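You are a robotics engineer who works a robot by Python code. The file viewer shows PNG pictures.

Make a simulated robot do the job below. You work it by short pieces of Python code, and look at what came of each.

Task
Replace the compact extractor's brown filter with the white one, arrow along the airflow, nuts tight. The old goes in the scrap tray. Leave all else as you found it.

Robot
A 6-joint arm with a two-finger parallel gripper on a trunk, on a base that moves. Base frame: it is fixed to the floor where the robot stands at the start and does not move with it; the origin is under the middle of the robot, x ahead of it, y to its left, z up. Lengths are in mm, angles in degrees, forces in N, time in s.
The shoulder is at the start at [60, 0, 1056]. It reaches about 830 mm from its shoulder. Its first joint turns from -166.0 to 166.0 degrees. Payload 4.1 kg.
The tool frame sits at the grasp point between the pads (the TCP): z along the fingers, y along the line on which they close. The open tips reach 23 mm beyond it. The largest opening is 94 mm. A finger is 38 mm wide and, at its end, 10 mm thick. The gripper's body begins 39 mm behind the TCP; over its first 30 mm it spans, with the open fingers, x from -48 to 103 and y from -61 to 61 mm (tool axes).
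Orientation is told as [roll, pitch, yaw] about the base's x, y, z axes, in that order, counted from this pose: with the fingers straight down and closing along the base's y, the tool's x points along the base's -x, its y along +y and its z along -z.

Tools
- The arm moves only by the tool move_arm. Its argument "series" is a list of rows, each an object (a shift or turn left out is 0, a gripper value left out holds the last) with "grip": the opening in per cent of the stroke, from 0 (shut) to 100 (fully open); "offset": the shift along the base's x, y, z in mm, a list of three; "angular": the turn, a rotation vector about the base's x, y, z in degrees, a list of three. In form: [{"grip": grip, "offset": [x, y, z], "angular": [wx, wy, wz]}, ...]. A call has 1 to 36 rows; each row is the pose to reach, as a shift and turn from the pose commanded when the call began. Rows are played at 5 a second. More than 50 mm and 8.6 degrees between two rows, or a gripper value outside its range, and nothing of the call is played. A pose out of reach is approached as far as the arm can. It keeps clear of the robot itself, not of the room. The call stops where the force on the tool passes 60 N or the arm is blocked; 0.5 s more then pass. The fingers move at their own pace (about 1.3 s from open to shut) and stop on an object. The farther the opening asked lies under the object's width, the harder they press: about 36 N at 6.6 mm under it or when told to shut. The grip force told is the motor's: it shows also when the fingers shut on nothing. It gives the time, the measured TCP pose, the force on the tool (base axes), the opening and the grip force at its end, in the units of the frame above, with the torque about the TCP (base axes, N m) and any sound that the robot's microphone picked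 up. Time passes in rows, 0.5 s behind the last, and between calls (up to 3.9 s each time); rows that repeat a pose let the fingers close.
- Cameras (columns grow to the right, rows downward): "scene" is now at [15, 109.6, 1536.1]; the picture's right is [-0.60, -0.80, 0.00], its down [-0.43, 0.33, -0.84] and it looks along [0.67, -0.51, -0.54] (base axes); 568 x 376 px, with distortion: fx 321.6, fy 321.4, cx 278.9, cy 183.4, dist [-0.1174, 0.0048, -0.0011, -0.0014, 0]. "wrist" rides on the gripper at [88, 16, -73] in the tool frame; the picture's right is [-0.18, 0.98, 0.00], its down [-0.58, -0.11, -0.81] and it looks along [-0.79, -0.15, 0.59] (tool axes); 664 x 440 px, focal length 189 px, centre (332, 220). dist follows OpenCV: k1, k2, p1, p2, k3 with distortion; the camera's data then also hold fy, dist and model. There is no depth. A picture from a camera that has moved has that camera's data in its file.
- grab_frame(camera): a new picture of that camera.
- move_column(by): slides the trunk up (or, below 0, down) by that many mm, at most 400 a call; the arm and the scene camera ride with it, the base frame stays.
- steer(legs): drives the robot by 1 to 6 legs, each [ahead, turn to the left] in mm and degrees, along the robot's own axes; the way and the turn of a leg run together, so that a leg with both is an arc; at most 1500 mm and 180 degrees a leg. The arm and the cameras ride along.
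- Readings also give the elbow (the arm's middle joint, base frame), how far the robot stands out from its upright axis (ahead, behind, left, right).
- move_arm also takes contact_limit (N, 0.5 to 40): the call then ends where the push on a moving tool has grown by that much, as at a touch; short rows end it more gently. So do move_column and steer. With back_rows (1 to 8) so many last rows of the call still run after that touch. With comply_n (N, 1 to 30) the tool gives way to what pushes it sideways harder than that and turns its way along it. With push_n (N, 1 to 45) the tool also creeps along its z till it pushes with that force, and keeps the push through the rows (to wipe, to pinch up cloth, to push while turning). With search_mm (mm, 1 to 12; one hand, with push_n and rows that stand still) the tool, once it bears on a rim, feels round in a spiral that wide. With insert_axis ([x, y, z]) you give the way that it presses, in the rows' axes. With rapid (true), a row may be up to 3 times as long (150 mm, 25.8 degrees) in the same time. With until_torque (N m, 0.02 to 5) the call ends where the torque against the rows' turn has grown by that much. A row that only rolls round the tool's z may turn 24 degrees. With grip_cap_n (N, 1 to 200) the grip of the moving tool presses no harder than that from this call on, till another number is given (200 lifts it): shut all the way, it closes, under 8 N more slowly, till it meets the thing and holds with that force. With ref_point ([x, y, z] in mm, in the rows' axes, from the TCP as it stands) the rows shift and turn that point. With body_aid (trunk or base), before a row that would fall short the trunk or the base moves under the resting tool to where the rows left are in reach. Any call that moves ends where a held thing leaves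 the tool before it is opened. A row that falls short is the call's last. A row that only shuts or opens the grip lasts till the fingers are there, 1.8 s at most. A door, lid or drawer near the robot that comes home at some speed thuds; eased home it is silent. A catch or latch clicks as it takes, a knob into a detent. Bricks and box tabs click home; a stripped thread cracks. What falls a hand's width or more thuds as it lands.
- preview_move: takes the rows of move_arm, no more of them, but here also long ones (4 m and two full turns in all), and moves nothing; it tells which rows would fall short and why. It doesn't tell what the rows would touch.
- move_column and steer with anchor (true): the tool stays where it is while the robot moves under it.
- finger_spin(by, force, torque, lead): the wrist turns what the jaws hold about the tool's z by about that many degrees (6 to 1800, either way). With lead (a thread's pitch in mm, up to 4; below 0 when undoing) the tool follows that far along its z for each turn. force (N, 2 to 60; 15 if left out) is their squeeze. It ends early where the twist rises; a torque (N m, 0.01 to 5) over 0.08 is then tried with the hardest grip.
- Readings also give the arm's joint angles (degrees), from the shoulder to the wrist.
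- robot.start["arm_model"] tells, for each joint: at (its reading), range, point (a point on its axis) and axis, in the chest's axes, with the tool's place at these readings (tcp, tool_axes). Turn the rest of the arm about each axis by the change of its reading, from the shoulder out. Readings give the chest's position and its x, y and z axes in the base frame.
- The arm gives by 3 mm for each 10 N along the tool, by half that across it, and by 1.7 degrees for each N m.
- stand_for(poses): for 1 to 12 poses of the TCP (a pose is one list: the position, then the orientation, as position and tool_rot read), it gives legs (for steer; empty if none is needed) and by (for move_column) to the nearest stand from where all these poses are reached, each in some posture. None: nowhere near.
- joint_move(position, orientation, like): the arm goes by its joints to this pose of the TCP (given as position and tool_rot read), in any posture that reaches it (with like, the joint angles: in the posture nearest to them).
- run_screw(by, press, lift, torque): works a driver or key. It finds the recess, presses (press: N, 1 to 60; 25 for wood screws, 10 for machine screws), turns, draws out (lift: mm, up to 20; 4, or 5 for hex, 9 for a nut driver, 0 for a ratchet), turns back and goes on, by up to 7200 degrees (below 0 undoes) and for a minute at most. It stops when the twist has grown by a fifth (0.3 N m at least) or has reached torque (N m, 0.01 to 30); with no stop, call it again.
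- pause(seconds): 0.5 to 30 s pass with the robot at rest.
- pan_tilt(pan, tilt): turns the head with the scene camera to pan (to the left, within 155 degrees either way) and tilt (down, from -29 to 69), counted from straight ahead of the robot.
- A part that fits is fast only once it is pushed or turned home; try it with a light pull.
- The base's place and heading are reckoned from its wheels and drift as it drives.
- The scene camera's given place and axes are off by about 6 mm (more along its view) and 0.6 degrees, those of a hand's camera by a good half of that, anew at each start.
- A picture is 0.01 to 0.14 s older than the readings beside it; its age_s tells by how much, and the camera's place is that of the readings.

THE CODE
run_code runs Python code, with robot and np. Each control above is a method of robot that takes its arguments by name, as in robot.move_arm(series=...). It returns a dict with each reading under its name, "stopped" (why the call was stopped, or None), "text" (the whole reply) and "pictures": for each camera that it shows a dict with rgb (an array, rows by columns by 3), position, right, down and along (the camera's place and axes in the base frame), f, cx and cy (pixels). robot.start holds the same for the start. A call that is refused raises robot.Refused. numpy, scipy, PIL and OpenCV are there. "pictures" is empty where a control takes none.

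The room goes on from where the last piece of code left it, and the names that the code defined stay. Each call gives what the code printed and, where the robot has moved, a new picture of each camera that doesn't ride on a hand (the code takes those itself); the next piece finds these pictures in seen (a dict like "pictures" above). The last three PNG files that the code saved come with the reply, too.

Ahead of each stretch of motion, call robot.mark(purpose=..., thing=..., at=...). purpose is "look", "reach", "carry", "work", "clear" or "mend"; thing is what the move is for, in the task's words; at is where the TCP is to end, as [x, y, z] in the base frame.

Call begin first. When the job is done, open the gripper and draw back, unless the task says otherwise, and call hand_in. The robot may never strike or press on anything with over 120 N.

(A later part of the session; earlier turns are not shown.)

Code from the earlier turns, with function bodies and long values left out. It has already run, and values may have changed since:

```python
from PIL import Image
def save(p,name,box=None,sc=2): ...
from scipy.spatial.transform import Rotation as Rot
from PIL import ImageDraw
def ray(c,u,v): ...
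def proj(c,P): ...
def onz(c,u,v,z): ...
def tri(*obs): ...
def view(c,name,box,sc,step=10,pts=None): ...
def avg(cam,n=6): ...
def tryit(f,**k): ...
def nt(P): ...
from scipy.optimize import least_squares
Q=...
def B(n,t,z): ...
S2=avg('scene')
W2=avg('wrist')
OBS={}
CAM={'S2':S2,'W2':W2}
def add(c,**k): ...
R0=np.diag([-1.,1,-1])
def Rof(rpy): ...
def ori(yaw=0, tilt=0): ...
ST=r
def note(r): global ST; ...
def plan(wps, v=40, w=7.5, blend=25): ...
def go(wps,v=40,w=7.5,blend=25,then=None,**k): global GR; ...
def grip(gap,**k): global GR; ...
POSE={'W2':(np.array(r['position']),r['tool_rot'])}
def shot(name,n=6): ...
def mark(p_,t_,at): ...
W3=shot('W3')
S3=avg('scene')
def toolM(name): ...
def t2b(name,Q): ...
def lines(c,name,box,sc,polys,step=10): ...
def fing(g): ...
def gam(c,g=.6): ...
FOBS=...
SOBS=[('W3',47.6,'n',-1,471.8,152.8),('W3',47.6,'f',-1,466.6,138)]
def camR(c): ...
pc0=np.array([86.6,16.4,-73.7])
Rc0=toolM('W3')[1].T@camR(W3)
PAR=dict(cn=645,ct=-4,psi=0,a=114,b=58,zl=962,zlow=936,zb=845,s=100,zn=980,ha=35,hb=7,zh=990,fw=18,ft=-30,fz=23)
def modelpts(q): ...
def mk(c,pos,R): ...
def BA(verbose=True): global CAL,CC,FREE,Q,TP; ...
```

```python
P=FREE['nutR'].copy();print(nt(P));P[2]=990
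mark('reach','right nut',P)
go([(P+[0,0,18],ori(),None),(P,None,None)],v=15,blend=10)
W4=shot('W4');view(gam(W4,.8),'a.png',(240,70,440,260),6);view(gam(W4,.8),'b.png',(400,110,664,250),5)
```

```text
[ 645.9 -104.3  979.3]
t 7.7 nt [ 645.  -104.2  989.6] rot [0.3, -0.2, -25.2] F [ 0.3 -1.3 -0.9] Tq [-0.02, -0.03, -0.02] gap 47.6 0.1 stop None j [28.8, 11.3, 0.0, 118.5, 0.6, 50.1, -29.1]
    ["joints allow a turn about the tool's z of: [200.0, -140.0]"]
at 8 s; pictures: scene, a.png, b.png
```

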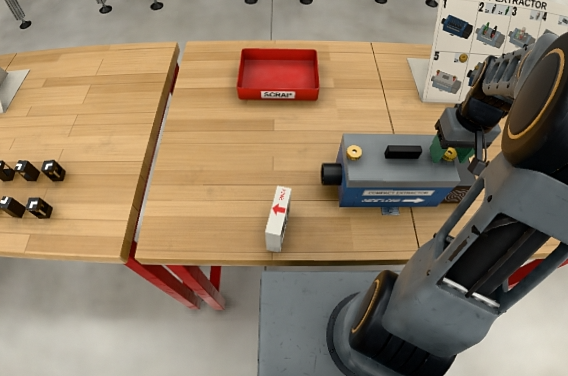

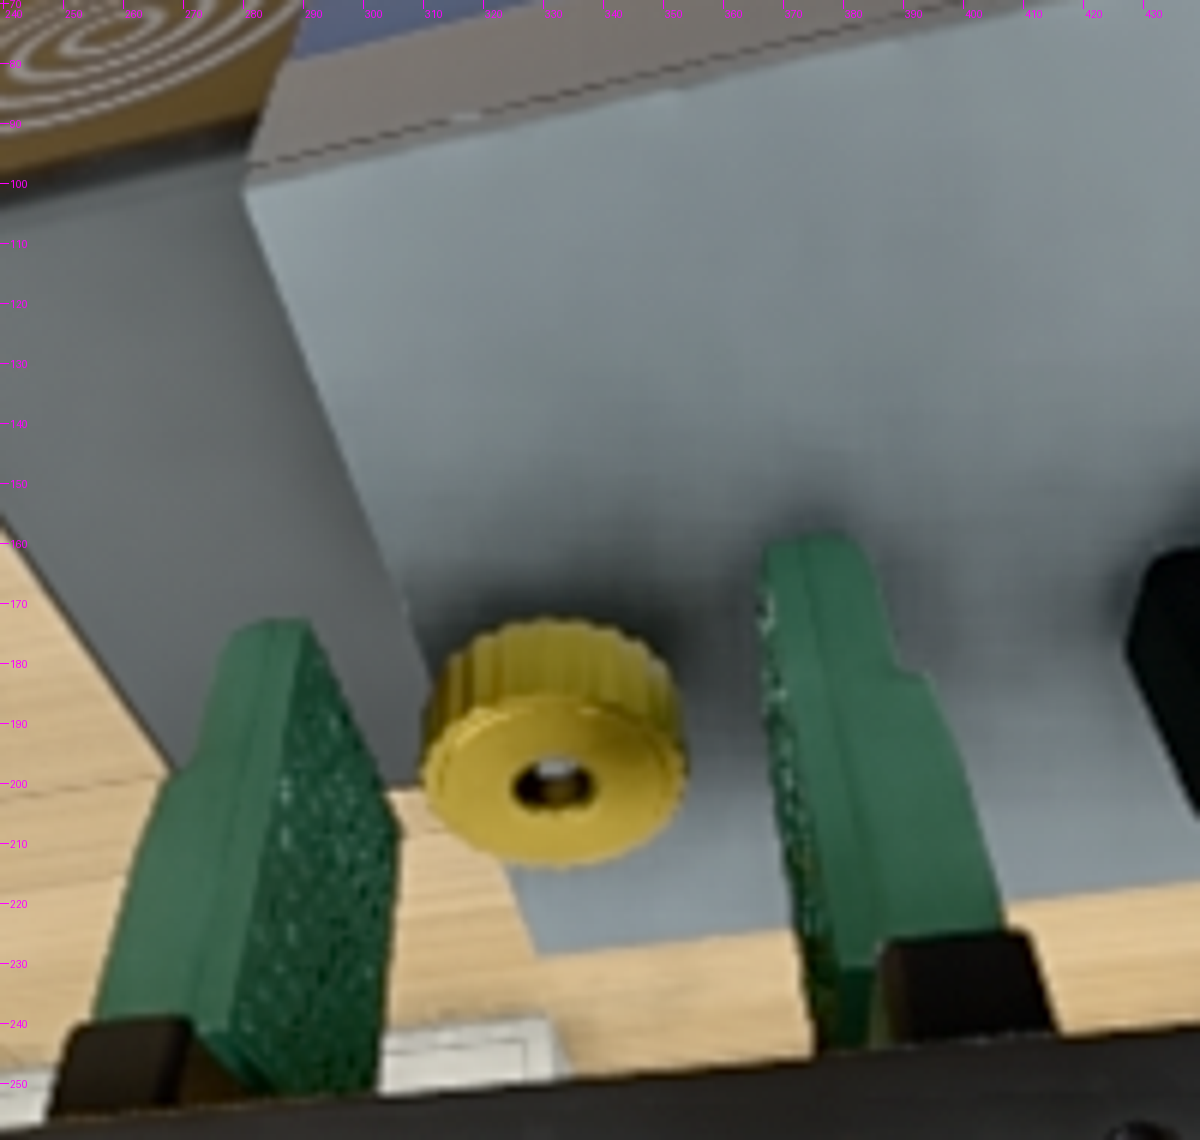

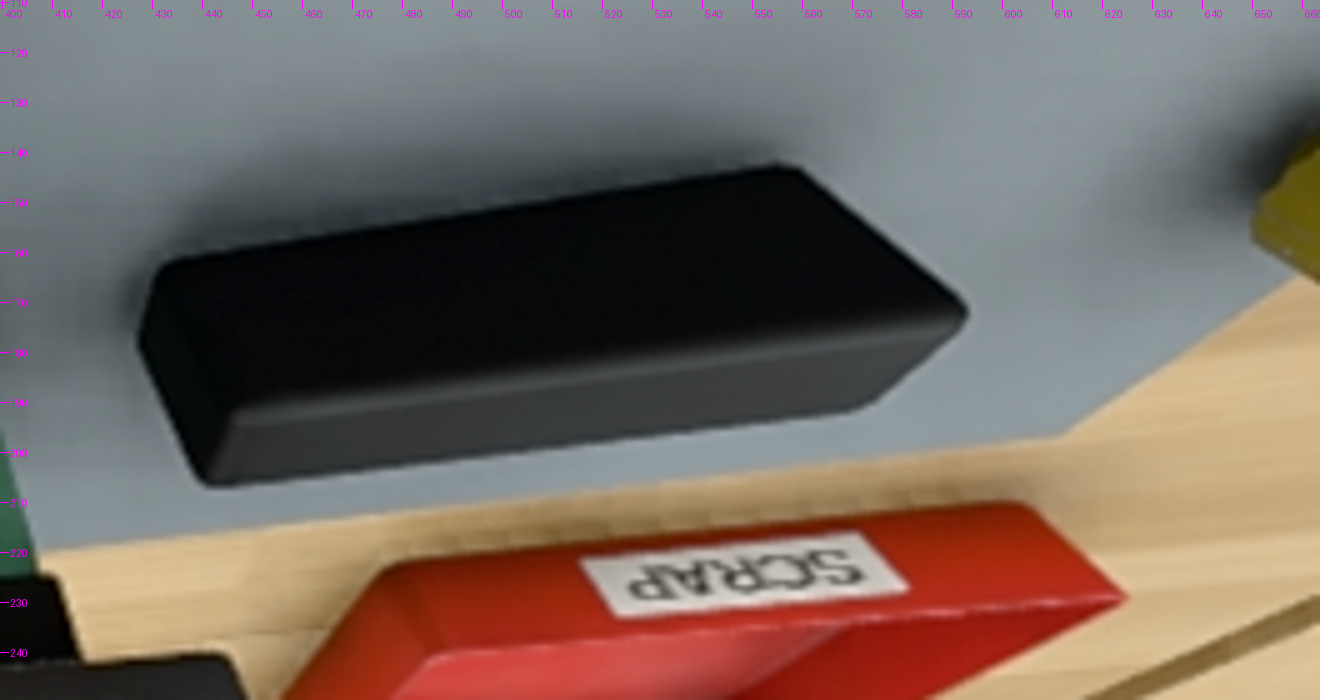

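```python
add('W4',nutR=(331.7,200.2),lidFR=(279.8,101.6),lidBR=(329.2,228.8),lidBL=(612,196.3),lowFR=(287.8,79.7))
BA()
def intool(w_,P): return TP[w_][1].T@(P-TP[w_][0])
print(intool('W4',FREE['nutR']),nt(FREE['nutR']),nt(TP['W4'][0]))
c=CC['W4'];print(np.linalg.norm(onz(c,309.5,199,Q['zn'])-onz(c,354.3,198,Q['zn'])),np.linalg.norm(onz(c,324.8,200.5,Q['zn'])-onz(c,338.6,200,Q['zn'])))
```

```text
cal [ 4.73  0.71  0.17 -0.23 -0.19  0.35  7.85 -8.51 -2.91  0.17 -0.3   0.07] 
sd [0.36 0.31 0.62 0.11 0.15 0.1  3.79 3.77 3.06 0.28 0.31 0.19]
{'cn': (646.0, 0.7), 'ct': (-4.2, 0.6), 'psi': (-0.1, 0.2), 'a': (113.6, 0.5), 'b': (57.6, 0.3), 'zl': (962.8, 0.9), 'zlow': (935.6, 1.1), 'zb': (846.6, 1.4), 's': (99.7, 0.5), 'zn': (978.8, 0.9), 'ha': (34.2, 0.2), 'hb': (6.6, 0.2), 'zh': (989.6, 0.9), 'fw': (17.6, 0.2), 'ft': (-28.0, 0.6), 'fz': (22.8, 0.5)}
rms 0.36689201390462794 [('hFL', 'S2', [1.3, -0.3]), ('t1', 'W3', [-1.3, 0.2])]
tabL [568.5  16.2 848. ]
tabR [568.5 -24.5 848.5]
arr [587.9 -75.1 878.6]
[-0.93 -0.84 10.95] [ 645.8 -103.9  978.8] [ 644.8 -103.1  989.7]
29.409946909246777 9.167507740351304
at 8 s; pictures: none, as the robot has not moved
```

```python
mark('work','right nut',P+[0,0,10])
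r=note(robot.finger_spin(by=-720,force=20,torque=1.0,lead=-1.25))
W5=shot('W5');save(W5,'a.png')
```

```text
t 40.2 nt [ 643.6 -104.6  994. ] rot [0.9, -0.8, -24.1] F [ 0.4 -0.1  1. ] Tq [0.0, 0.01, -0.07] gap 45.3 0.1 stop None j [29.4, 10.7, 0.0, 118.7, 1.5, 50.5, -31.3]
    ['mean force: [-0.26, 0.35, -2.45]', 'fingers rolled: -720.0', 'strokes: 6']
at 40 s; pictures: scene, a.png
```

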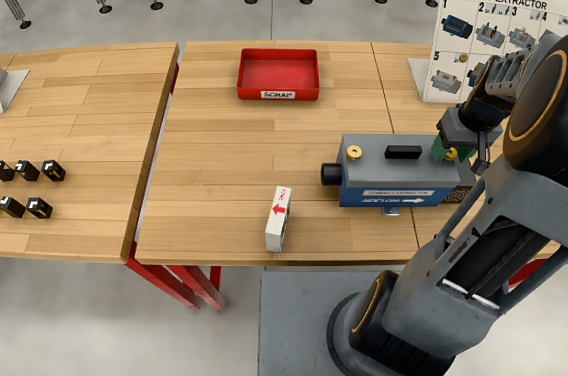

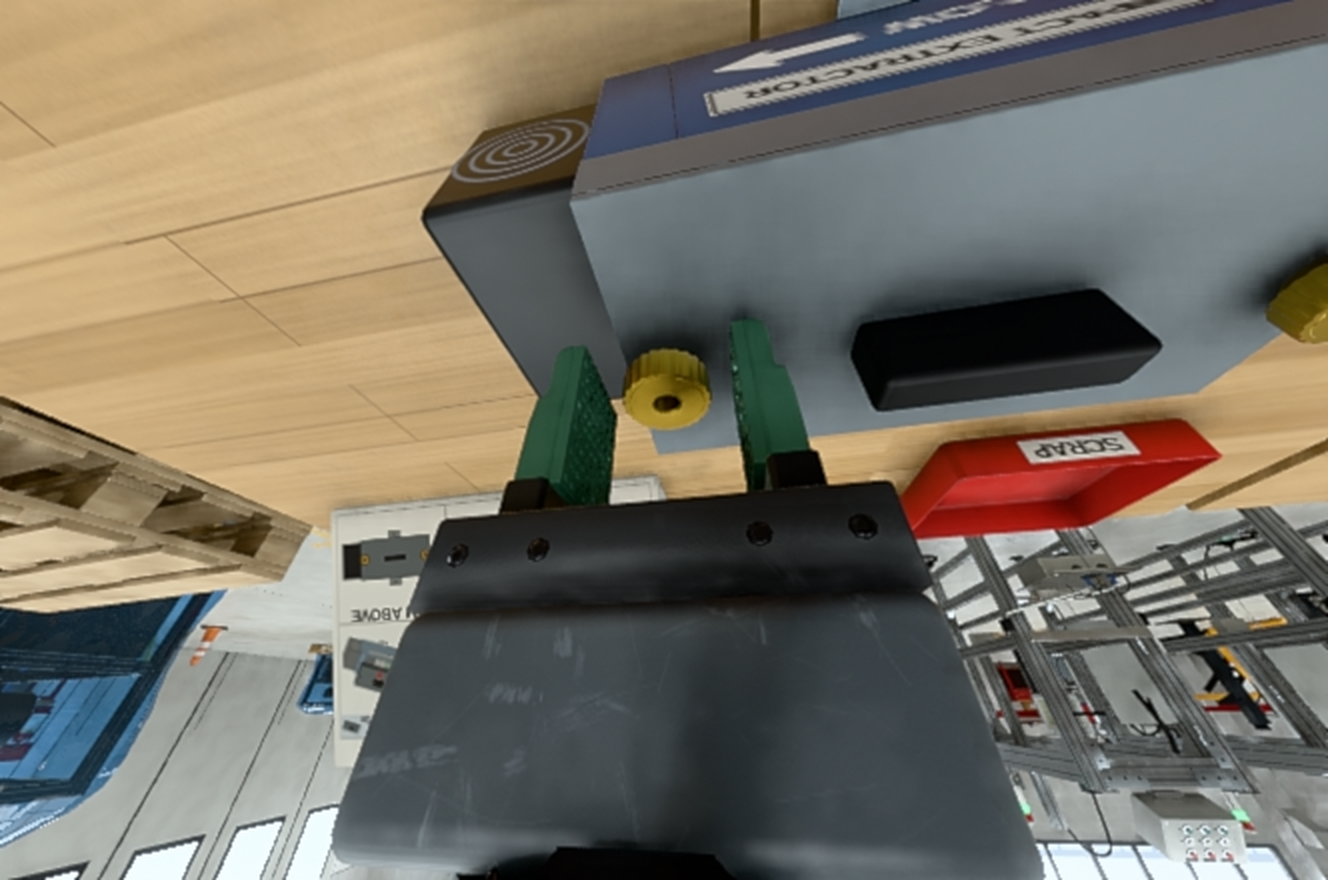

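```python
def cal(w_):
    p_,M=toolM(w_);c=CAM[w_];M2=camR(c)@Rc0.T;p2=c['position']-M2@pc0
    M=Rot.from_matrix(np.array([M,M2])).mean().as_matrix();p_=(p_+p2)/2;TP[w_]=(p_,M)
    CC[w_]=mk(c,p_+M@(pc0+CAL[:3]),M@Rc0@Rot.from_rotvec(CAL[3:6],degrees=True).as_matrix());return CC[w_]
def scal(c): return mk(c,c['position']+CAL[6:9],camR(c)@Rot.from_rotvec(CAL[9:12],degrees=True).as_matrix())
c=cal('W5')
view(gam(c,.8),'a.png',(270,85,400,240),8,pts=np.array([FREE['nutR']+[0,0,k] for k in (0,5,10)]+[FREE['lidFR'],FREE['lidBR']]))
print(nt(TP['W5'][0]),Rot.from_matrix(TP['W5'][1]@R0).as_euler('xyz',degrees=True))
```

```text
[ 643.6 -104.3  993.8] [  0.92  -0.8  -24.13]
at 40 s; pictures: a.png
```

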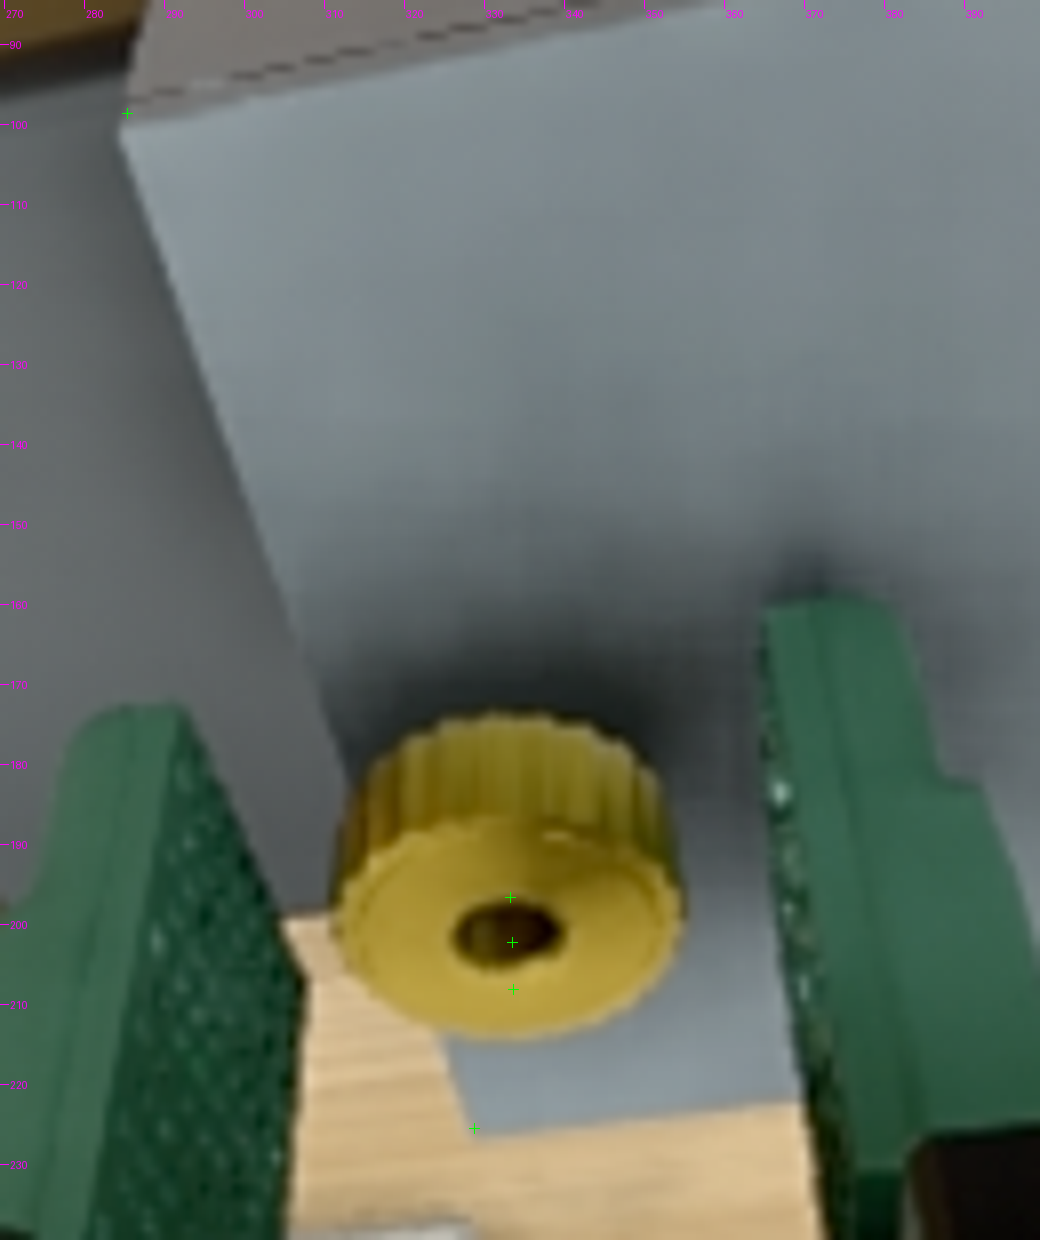

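```python
mark('work','right nut',P+[0,0,14])
r=note(robot.finger_spin(by=-1800,force=20,torque=1.0,lead=-1.25))
W6=shot('W6');c=cal('W6')
view(gam(c,.8),'a.png',(270,85,400,240),8,pts=np.array([FREE['nutR']+[0,0,k] for k in (0,5,10,15)]+[FREE['lidFR'],FREE['lidBR']]))
```

```text
t 74.8 nt [ 643.  -104.2 1001.2] rot [-0.6, -0.3, 96.2] F [ 0.4  0.3 -0.2] Tq [-0.01, -0.02, 0.0] gap 29.0 20.8 stop it has come off its thread and is still held j [29.2, 10.0, 0.0, 118.0, 1.0, 52.0, -151.2]
    ['fingers rolled: -840.0', 'strokes: 6', 'stopped: it has come off its thread and is still held']
at 75 s; pictures: scene, a.png
```

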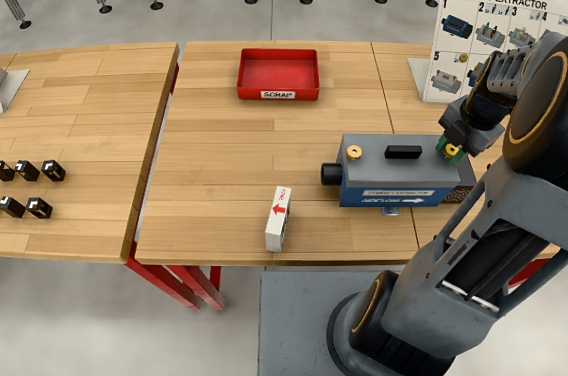

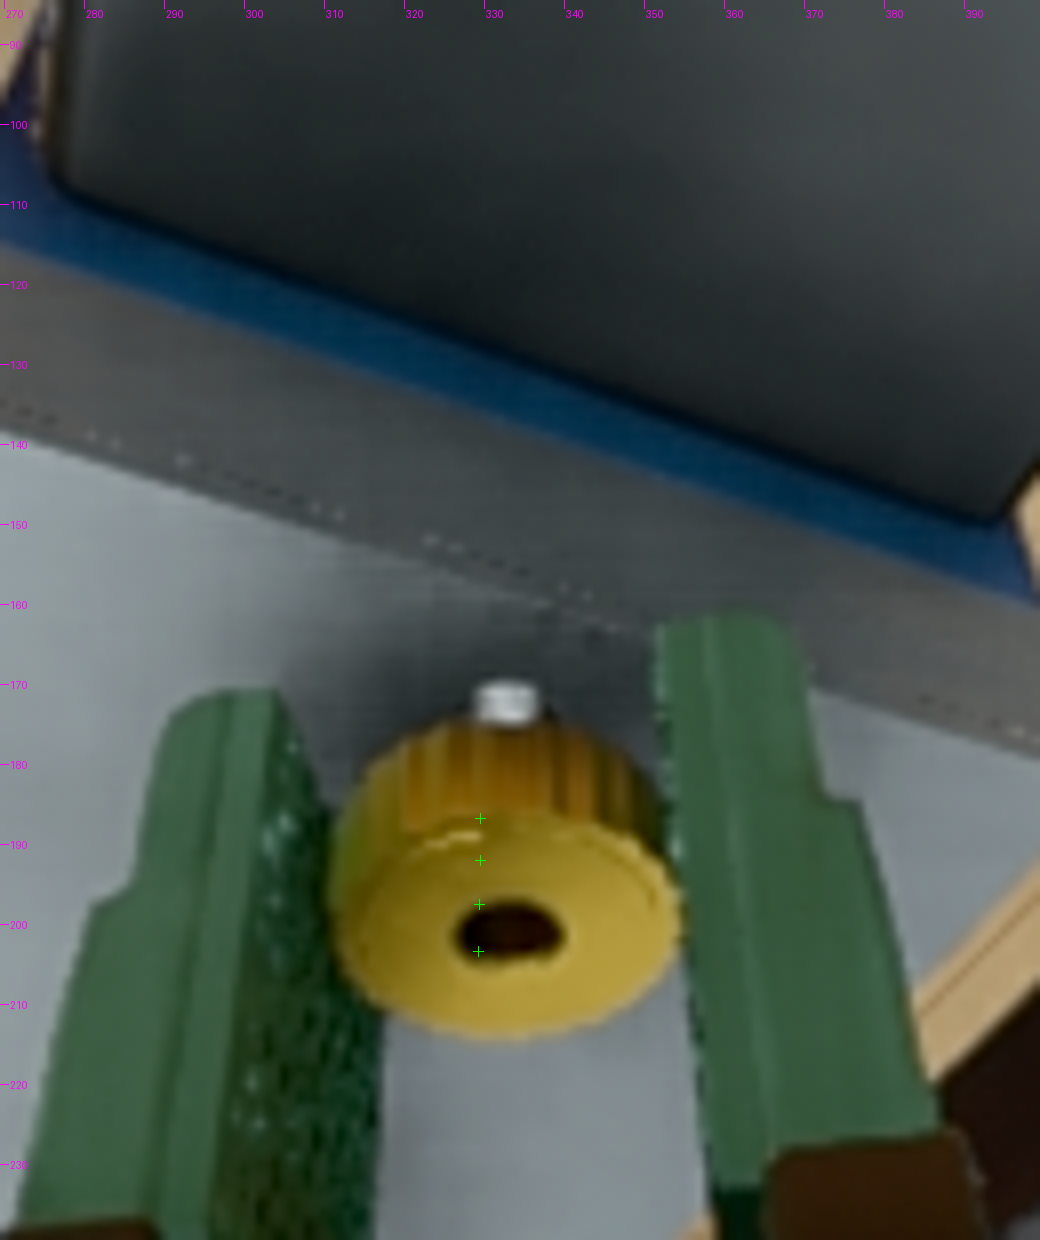

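```python
print(ST['text'])
c=CC['W6'];pts=np.array([FREE[k] for k in FREE])
view(gam(c,.8),'a.png',(0,0,664,300),2,50,pts)
view(gam(c,.8),'b.png',(160,50,300,260),5,10,pts)
view(gam(c,.8),'c.png',(360,100,480,220),8,10,pts)
```

```text
time: 74.8
position: [538.7, -366.2, 1001.2]
tool_rot: [-0.6, -0.3, 96.2]
wrist_force: [0.5, 0.1, -0.2]
torque: [-0.01, -0.02, 0.0]
finger_gap: 29.0
grasp_force: 20.8
joint angles: [29.2, 10.0, 0.0, 118.0, 1.0, 52.0, -151.2]
elbow: [368.9, -133.0, 1357.3]
trunk travel left (down, up): [-486.0, 104.0]
robot x, y, heading: [262.0, -35.8, -24.8]
stands out: [445.0, 256.0, 276.0, 295.0]
chest position: [263.8, -36.7, 1055.8]
chest axes: [[0.906, -0.4233, 0.0], [0.4233, 0.906, 0.0], [0.0, 0.0, 1.0]]
head pan, tilt: [0.1, 60.1]
fingers rolled: -840.0
strokes: 6
stopped: it has come off its thread and is still held
at 75 s; pictures: a.png, b.png, c.png
```

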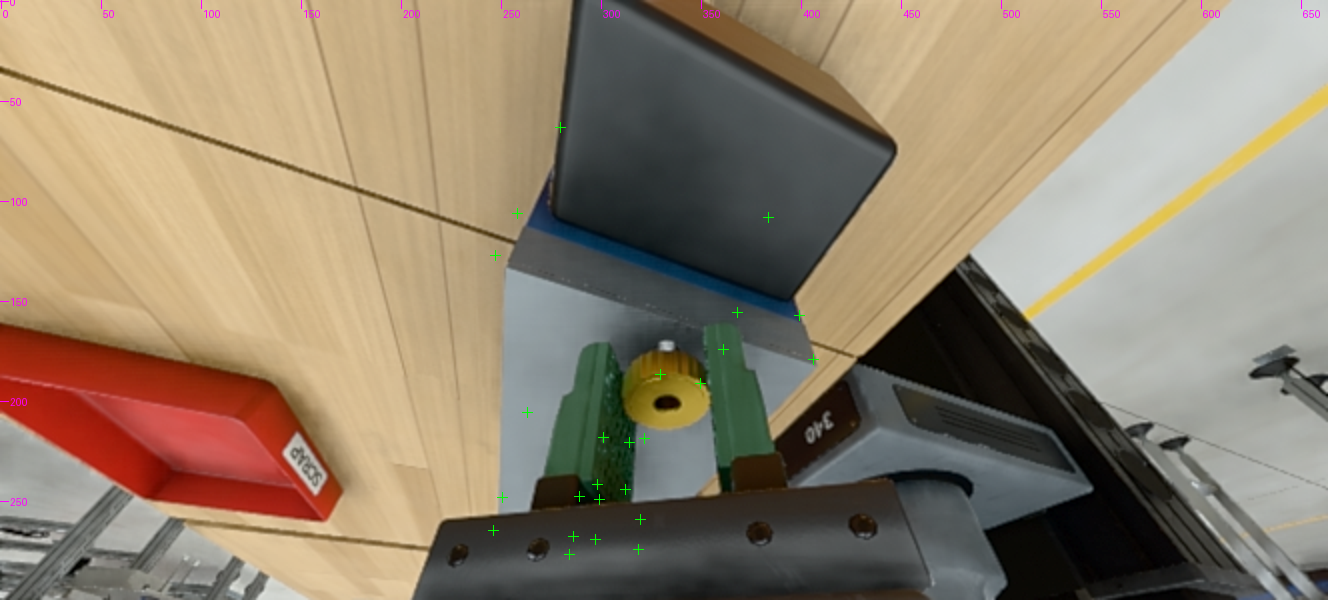

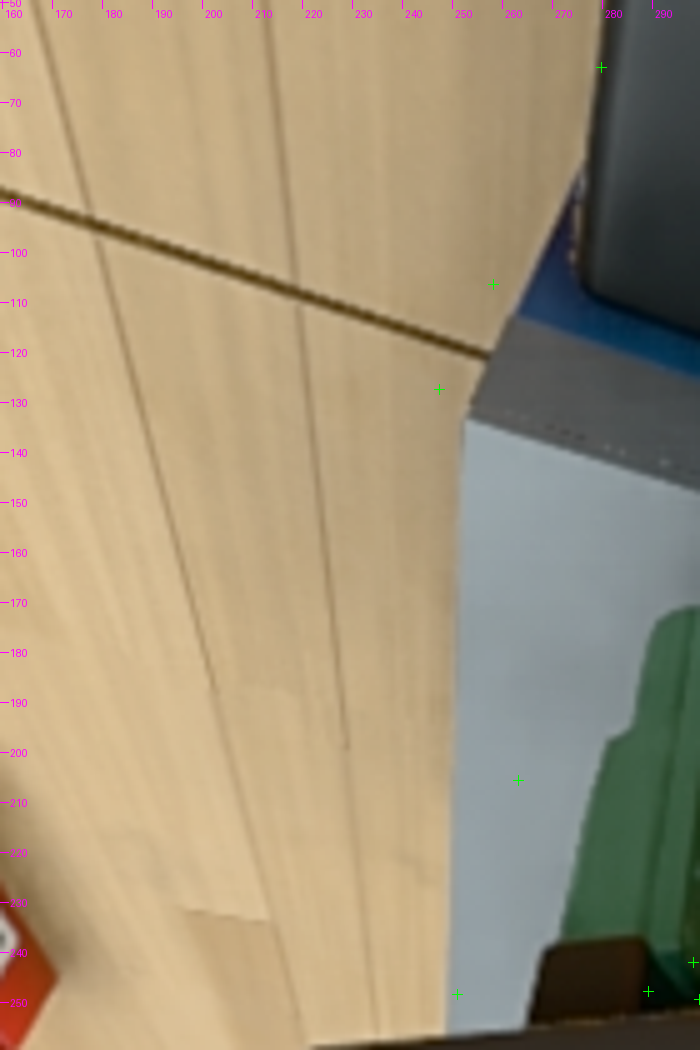

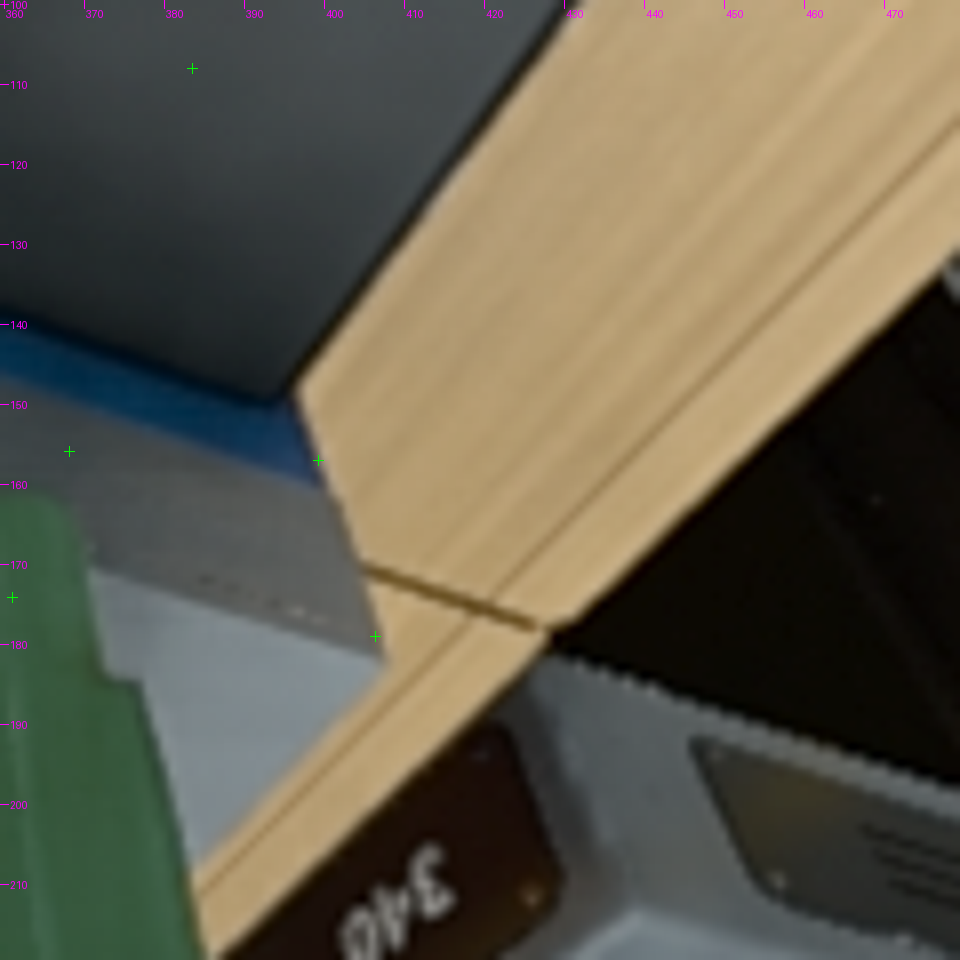

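```python
add('W6',lidBR=(252.6,133),lowBR=(262.8,112.4),lidFR=(408.3,182.2),lowFR=(400,160.6))
add('W5',lidFR=(284.2,101.2),lidBR=(328.8,226.8))
BA()
for w_ in TP: print(w_,nt(TP[w_][0]),nt(POSE[w_][0]))
S6=avg('scene');print(S6['position'],S2['position'],S6['along']-S2['along'])
view(S6,'a.png',(315,100,505,225),7)
view(gam(CC['W5'],.8),'b.png',(270,10,440,120),7,10,np.array([FREE[k] for k in FREE]))
view(gam(CC['W4'],.8),'c.png',(270,10,440,120),7,10,np.array([FREE[k] for k in FREE]))
```

```text
cal [  5.44   0.56  -0.3   -0.25  -0.08   0.33   8.67 -14.05  -6.64   0.07
  -0.33  -0.04] 
sd [0.32 0.31 0.61 0.1  0.14 0.1  3.79 3.69 2.99 0.29 0.32 0.19]
{'cn': (643.8, 0.4), 'ct': (-5.3, 0.5), 'psi': (0.0, 0.2), 'a': (112.2, 0.4), 'b': (56.8, 0.2), 'zl': (965.3, 0.7), 'zlow': (938.3, 0.8), 'zb': (850.5, 1.1), 's': (98.5, 0.4), 'zn': (981.1, 0.7), 'ha': (33.8, 0.2), 'hb': (6.5, 0.2), 'zh': (991.7, 0.7), 'fw': (17.9, 0.2), 'ft': (-28.3, 0.6), 'fz': (22.8, 0.5)}
rms 0.3900581010771357 [('hFL', 'S2', [1.3, -0.2]), ('t1', 'W3', [-1.5, 0.3])]
tabL [567.1  14.6 851.7]
tabR [567.2 -25.7 852.1]
arr [586.7 -75.5 881.5]
W2 [ 555.1 -226.3 1102.9] [ 554.8 -226.8 1102.4]
W3 [ 637.8 -103.5 1035.5] [ 638.2 -104.1 1035.8]
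W4 [ 644.8 -103.3  990.2] [ 645.  -104.2  989.6]
W5 [ 643.2 -104.   993.5] [ 643.6 -104.6  994. ]
W6 [ 643.9 -104.6 1000.8] [ 643.  -104.2 1001.2]
[ 341.7  110.8 1496.6] [ 341.9  110.6 1496.6] [ 0. -0.  0.]
at 75 s; pictures: a.png, b.png, c.png
```

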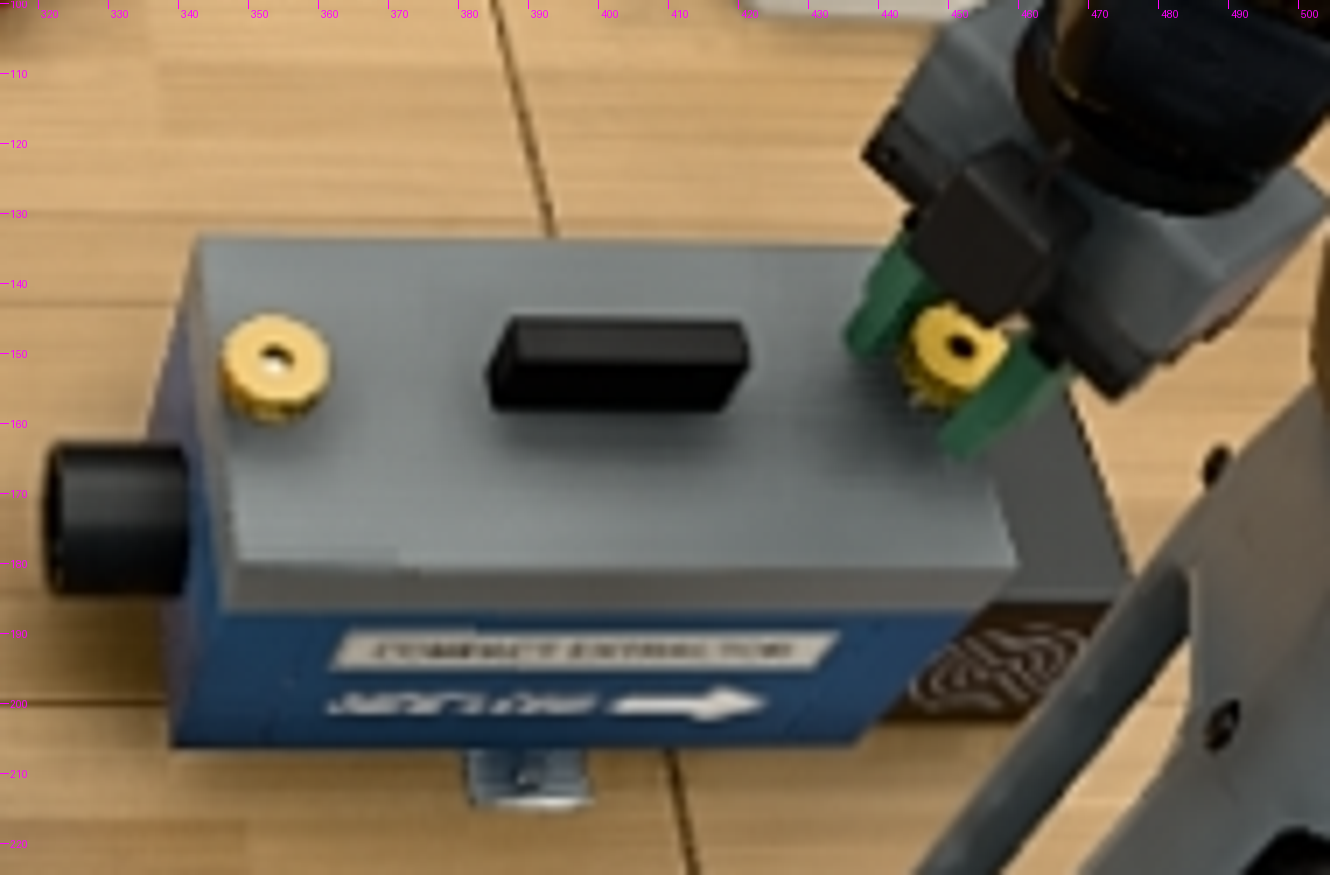

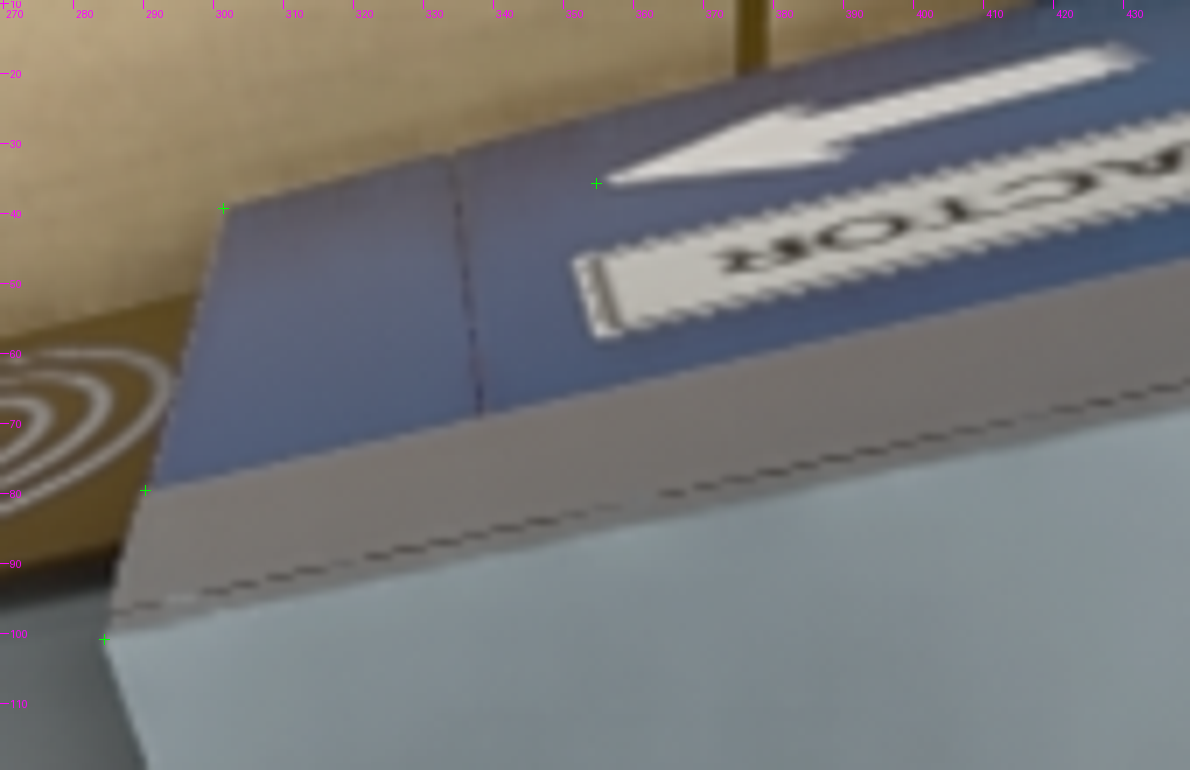

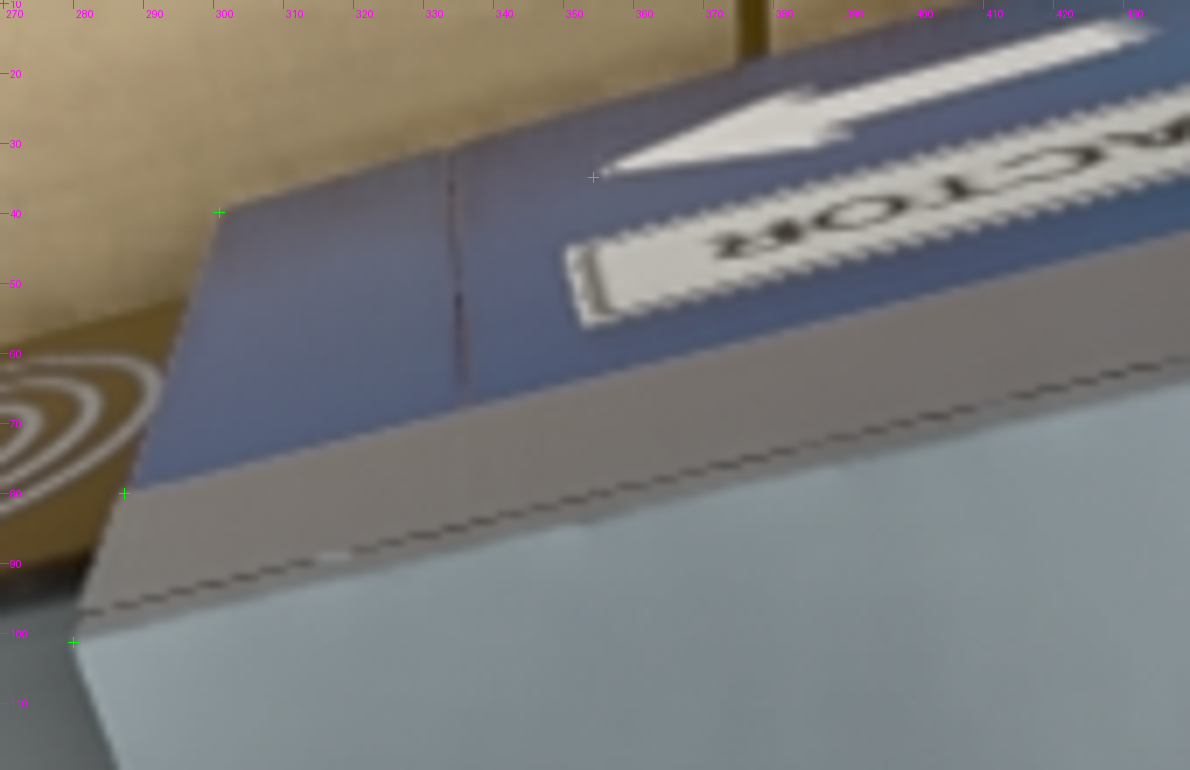

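```python
NR=B(790,215,876)
mark('carry','right nut',NR)
p0=np.array(ST['position'])
go([(p0+[0,0,45],None,None),(B(780,195,1020),ori(20),None),(NR+[0,0,50],ori(0),None),(NR+[0,0,9],None,None)],v=35)
go([(NR+[0,0,-6],None,None)],v=3,contact_limit=3)
W7=shot('W7');c=cal('W7');save(gam(c,.8),'a.png')
```

```text
t 76.0 nt [ 661.2  -65.  1043.2] rot [-0.5, -0.6, 82.9] F [ 1.2  0.8 -0.5] Tq [0.02, 0.02, 0.0] gap 0.0 27.8 stop stopped in row 5: the held thing left the tool; the commanded pose is now the measured one j [22.7, 6.0, 0.0, 114.9, 0.9, 59.1, -131.1]
    ["joints allow a turn about the tool's z of: [300.0, -40.0]", 'stopped in row 5: the held thing left the tool; the commanded pose is now the measured one']
Traceback (most recent call last):
  File "code25", line 6, in <module>
    go([(NR+[0,0,-6],None,None)],v=3,contact_limit=3)
    ~~^^^^^^^^^^^^^^^^^^^^^^^^^^^^^^^^^^^^^^^^^^^^^^^
  File "code13", line 43, in go
    r=robot.move_arm(series=rows,**k)
Refused: the rows must be a list of 1 to 36 entries
at 76 s; pictures: scene
```

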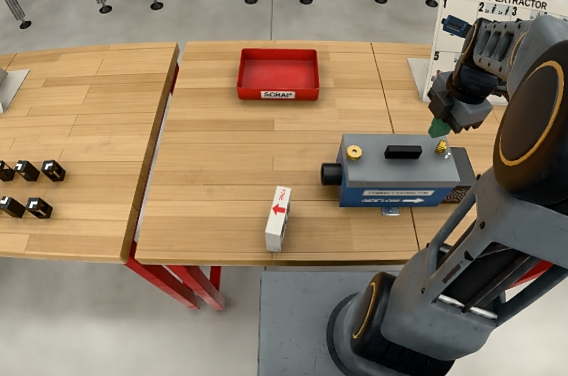

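```python
print(ST['text'])
S7=avg('scene');view(S7,'a.png',(405,100,495,190),11)
W7=shot('W7');c=cal('W7');save(gam(c,.8),'b.png')
```

```text
time: 76.0
position: [571.8, -338.4, 1043.2]
tool_rot: [-0.5, -0.6, 82.9]
wrist_force: [1.4, 0.2, -0.5]
torque: [0.02, 0.02, 0.0]
finger_gap: 0.0
grasp_force: 27.8
joint angles: [22.7, 6.0, 0.0, 114.9, 0.9, 59.1, -131.1]
elbow: [361.0, -111.9, 1363.2]
joints allow a turn about the tool's z of: [300.0, -40.0]
trunk travel left (down, up): [-486.0, 104.0]
robot x, y, heading: [262.0, -35.8, -24.8]
stands out: [462.0, 256.0, 277.0, 268.0]
chest position: [263.9, -36.5, 1055.8]
chest axes: [[0.906, -0.4233, 0.0], [0.4233, 0.906, -0.0002], [0.0001, 0.0002, 1.0]]
head pan, tilt: [0.1, 60.1]
stopped in row 5: the held thing left the tool; the commanded pose is now the measured one
at 76 s; pictures: a.png, b.png
```

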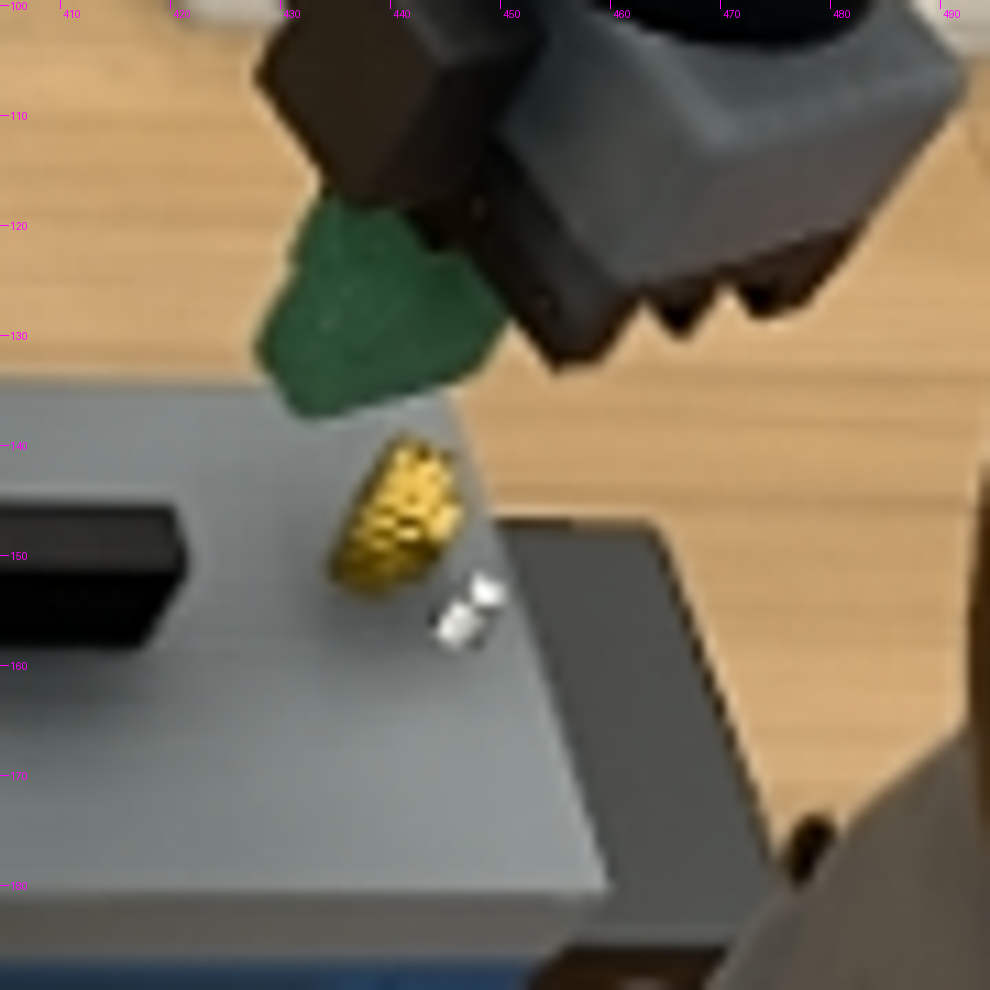

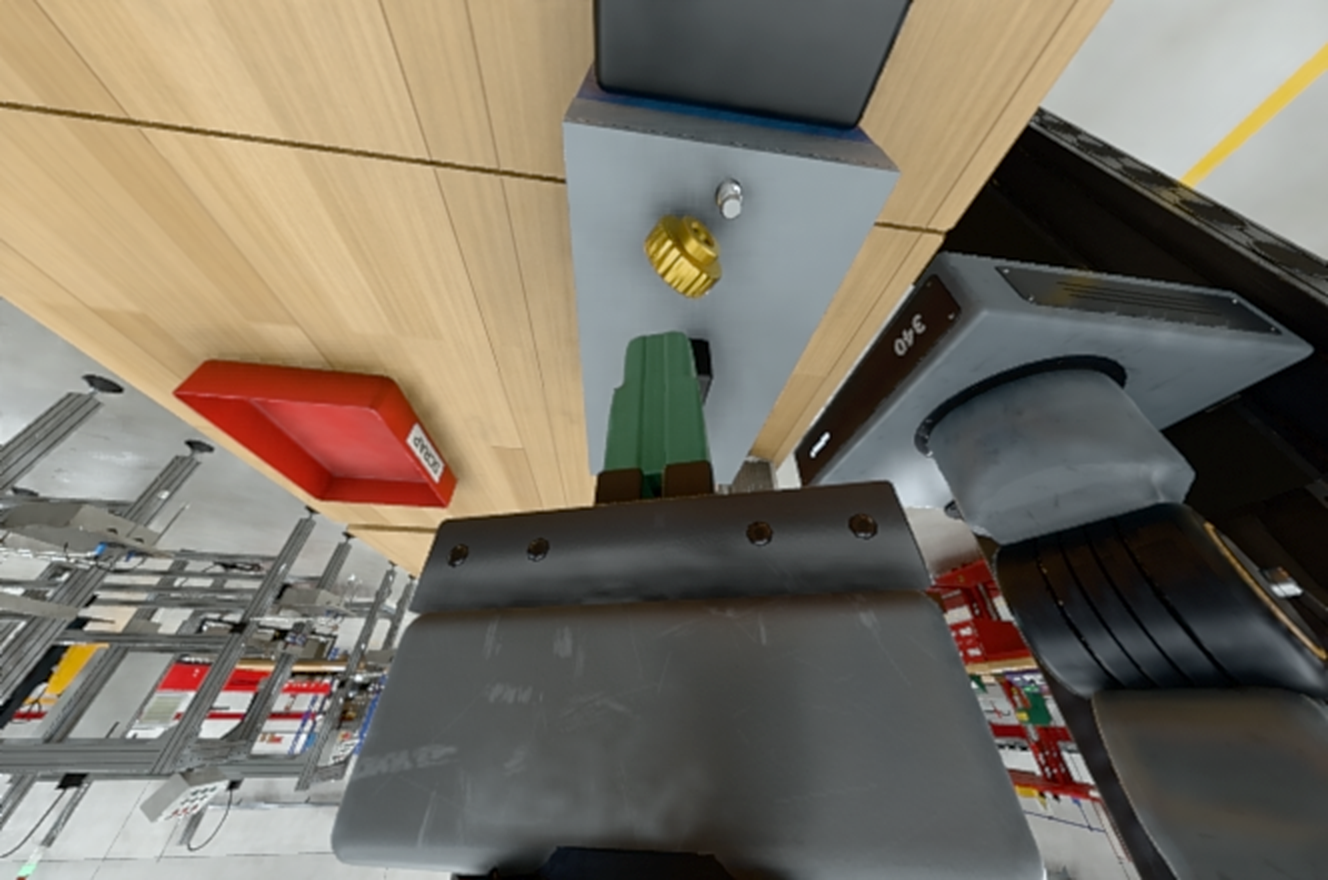

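```python
CAM['S7']=S7
view(gam(CC['W7'],.8),'a.png',(310,80,385,160),13,5)
view(gam(CC['W7'],.8),'b.png',(270,25,460,110),7,10,np.array([FREE[k] for k in FREE]))
```

```text
at 76 s; pictures: a.png, b.png
```

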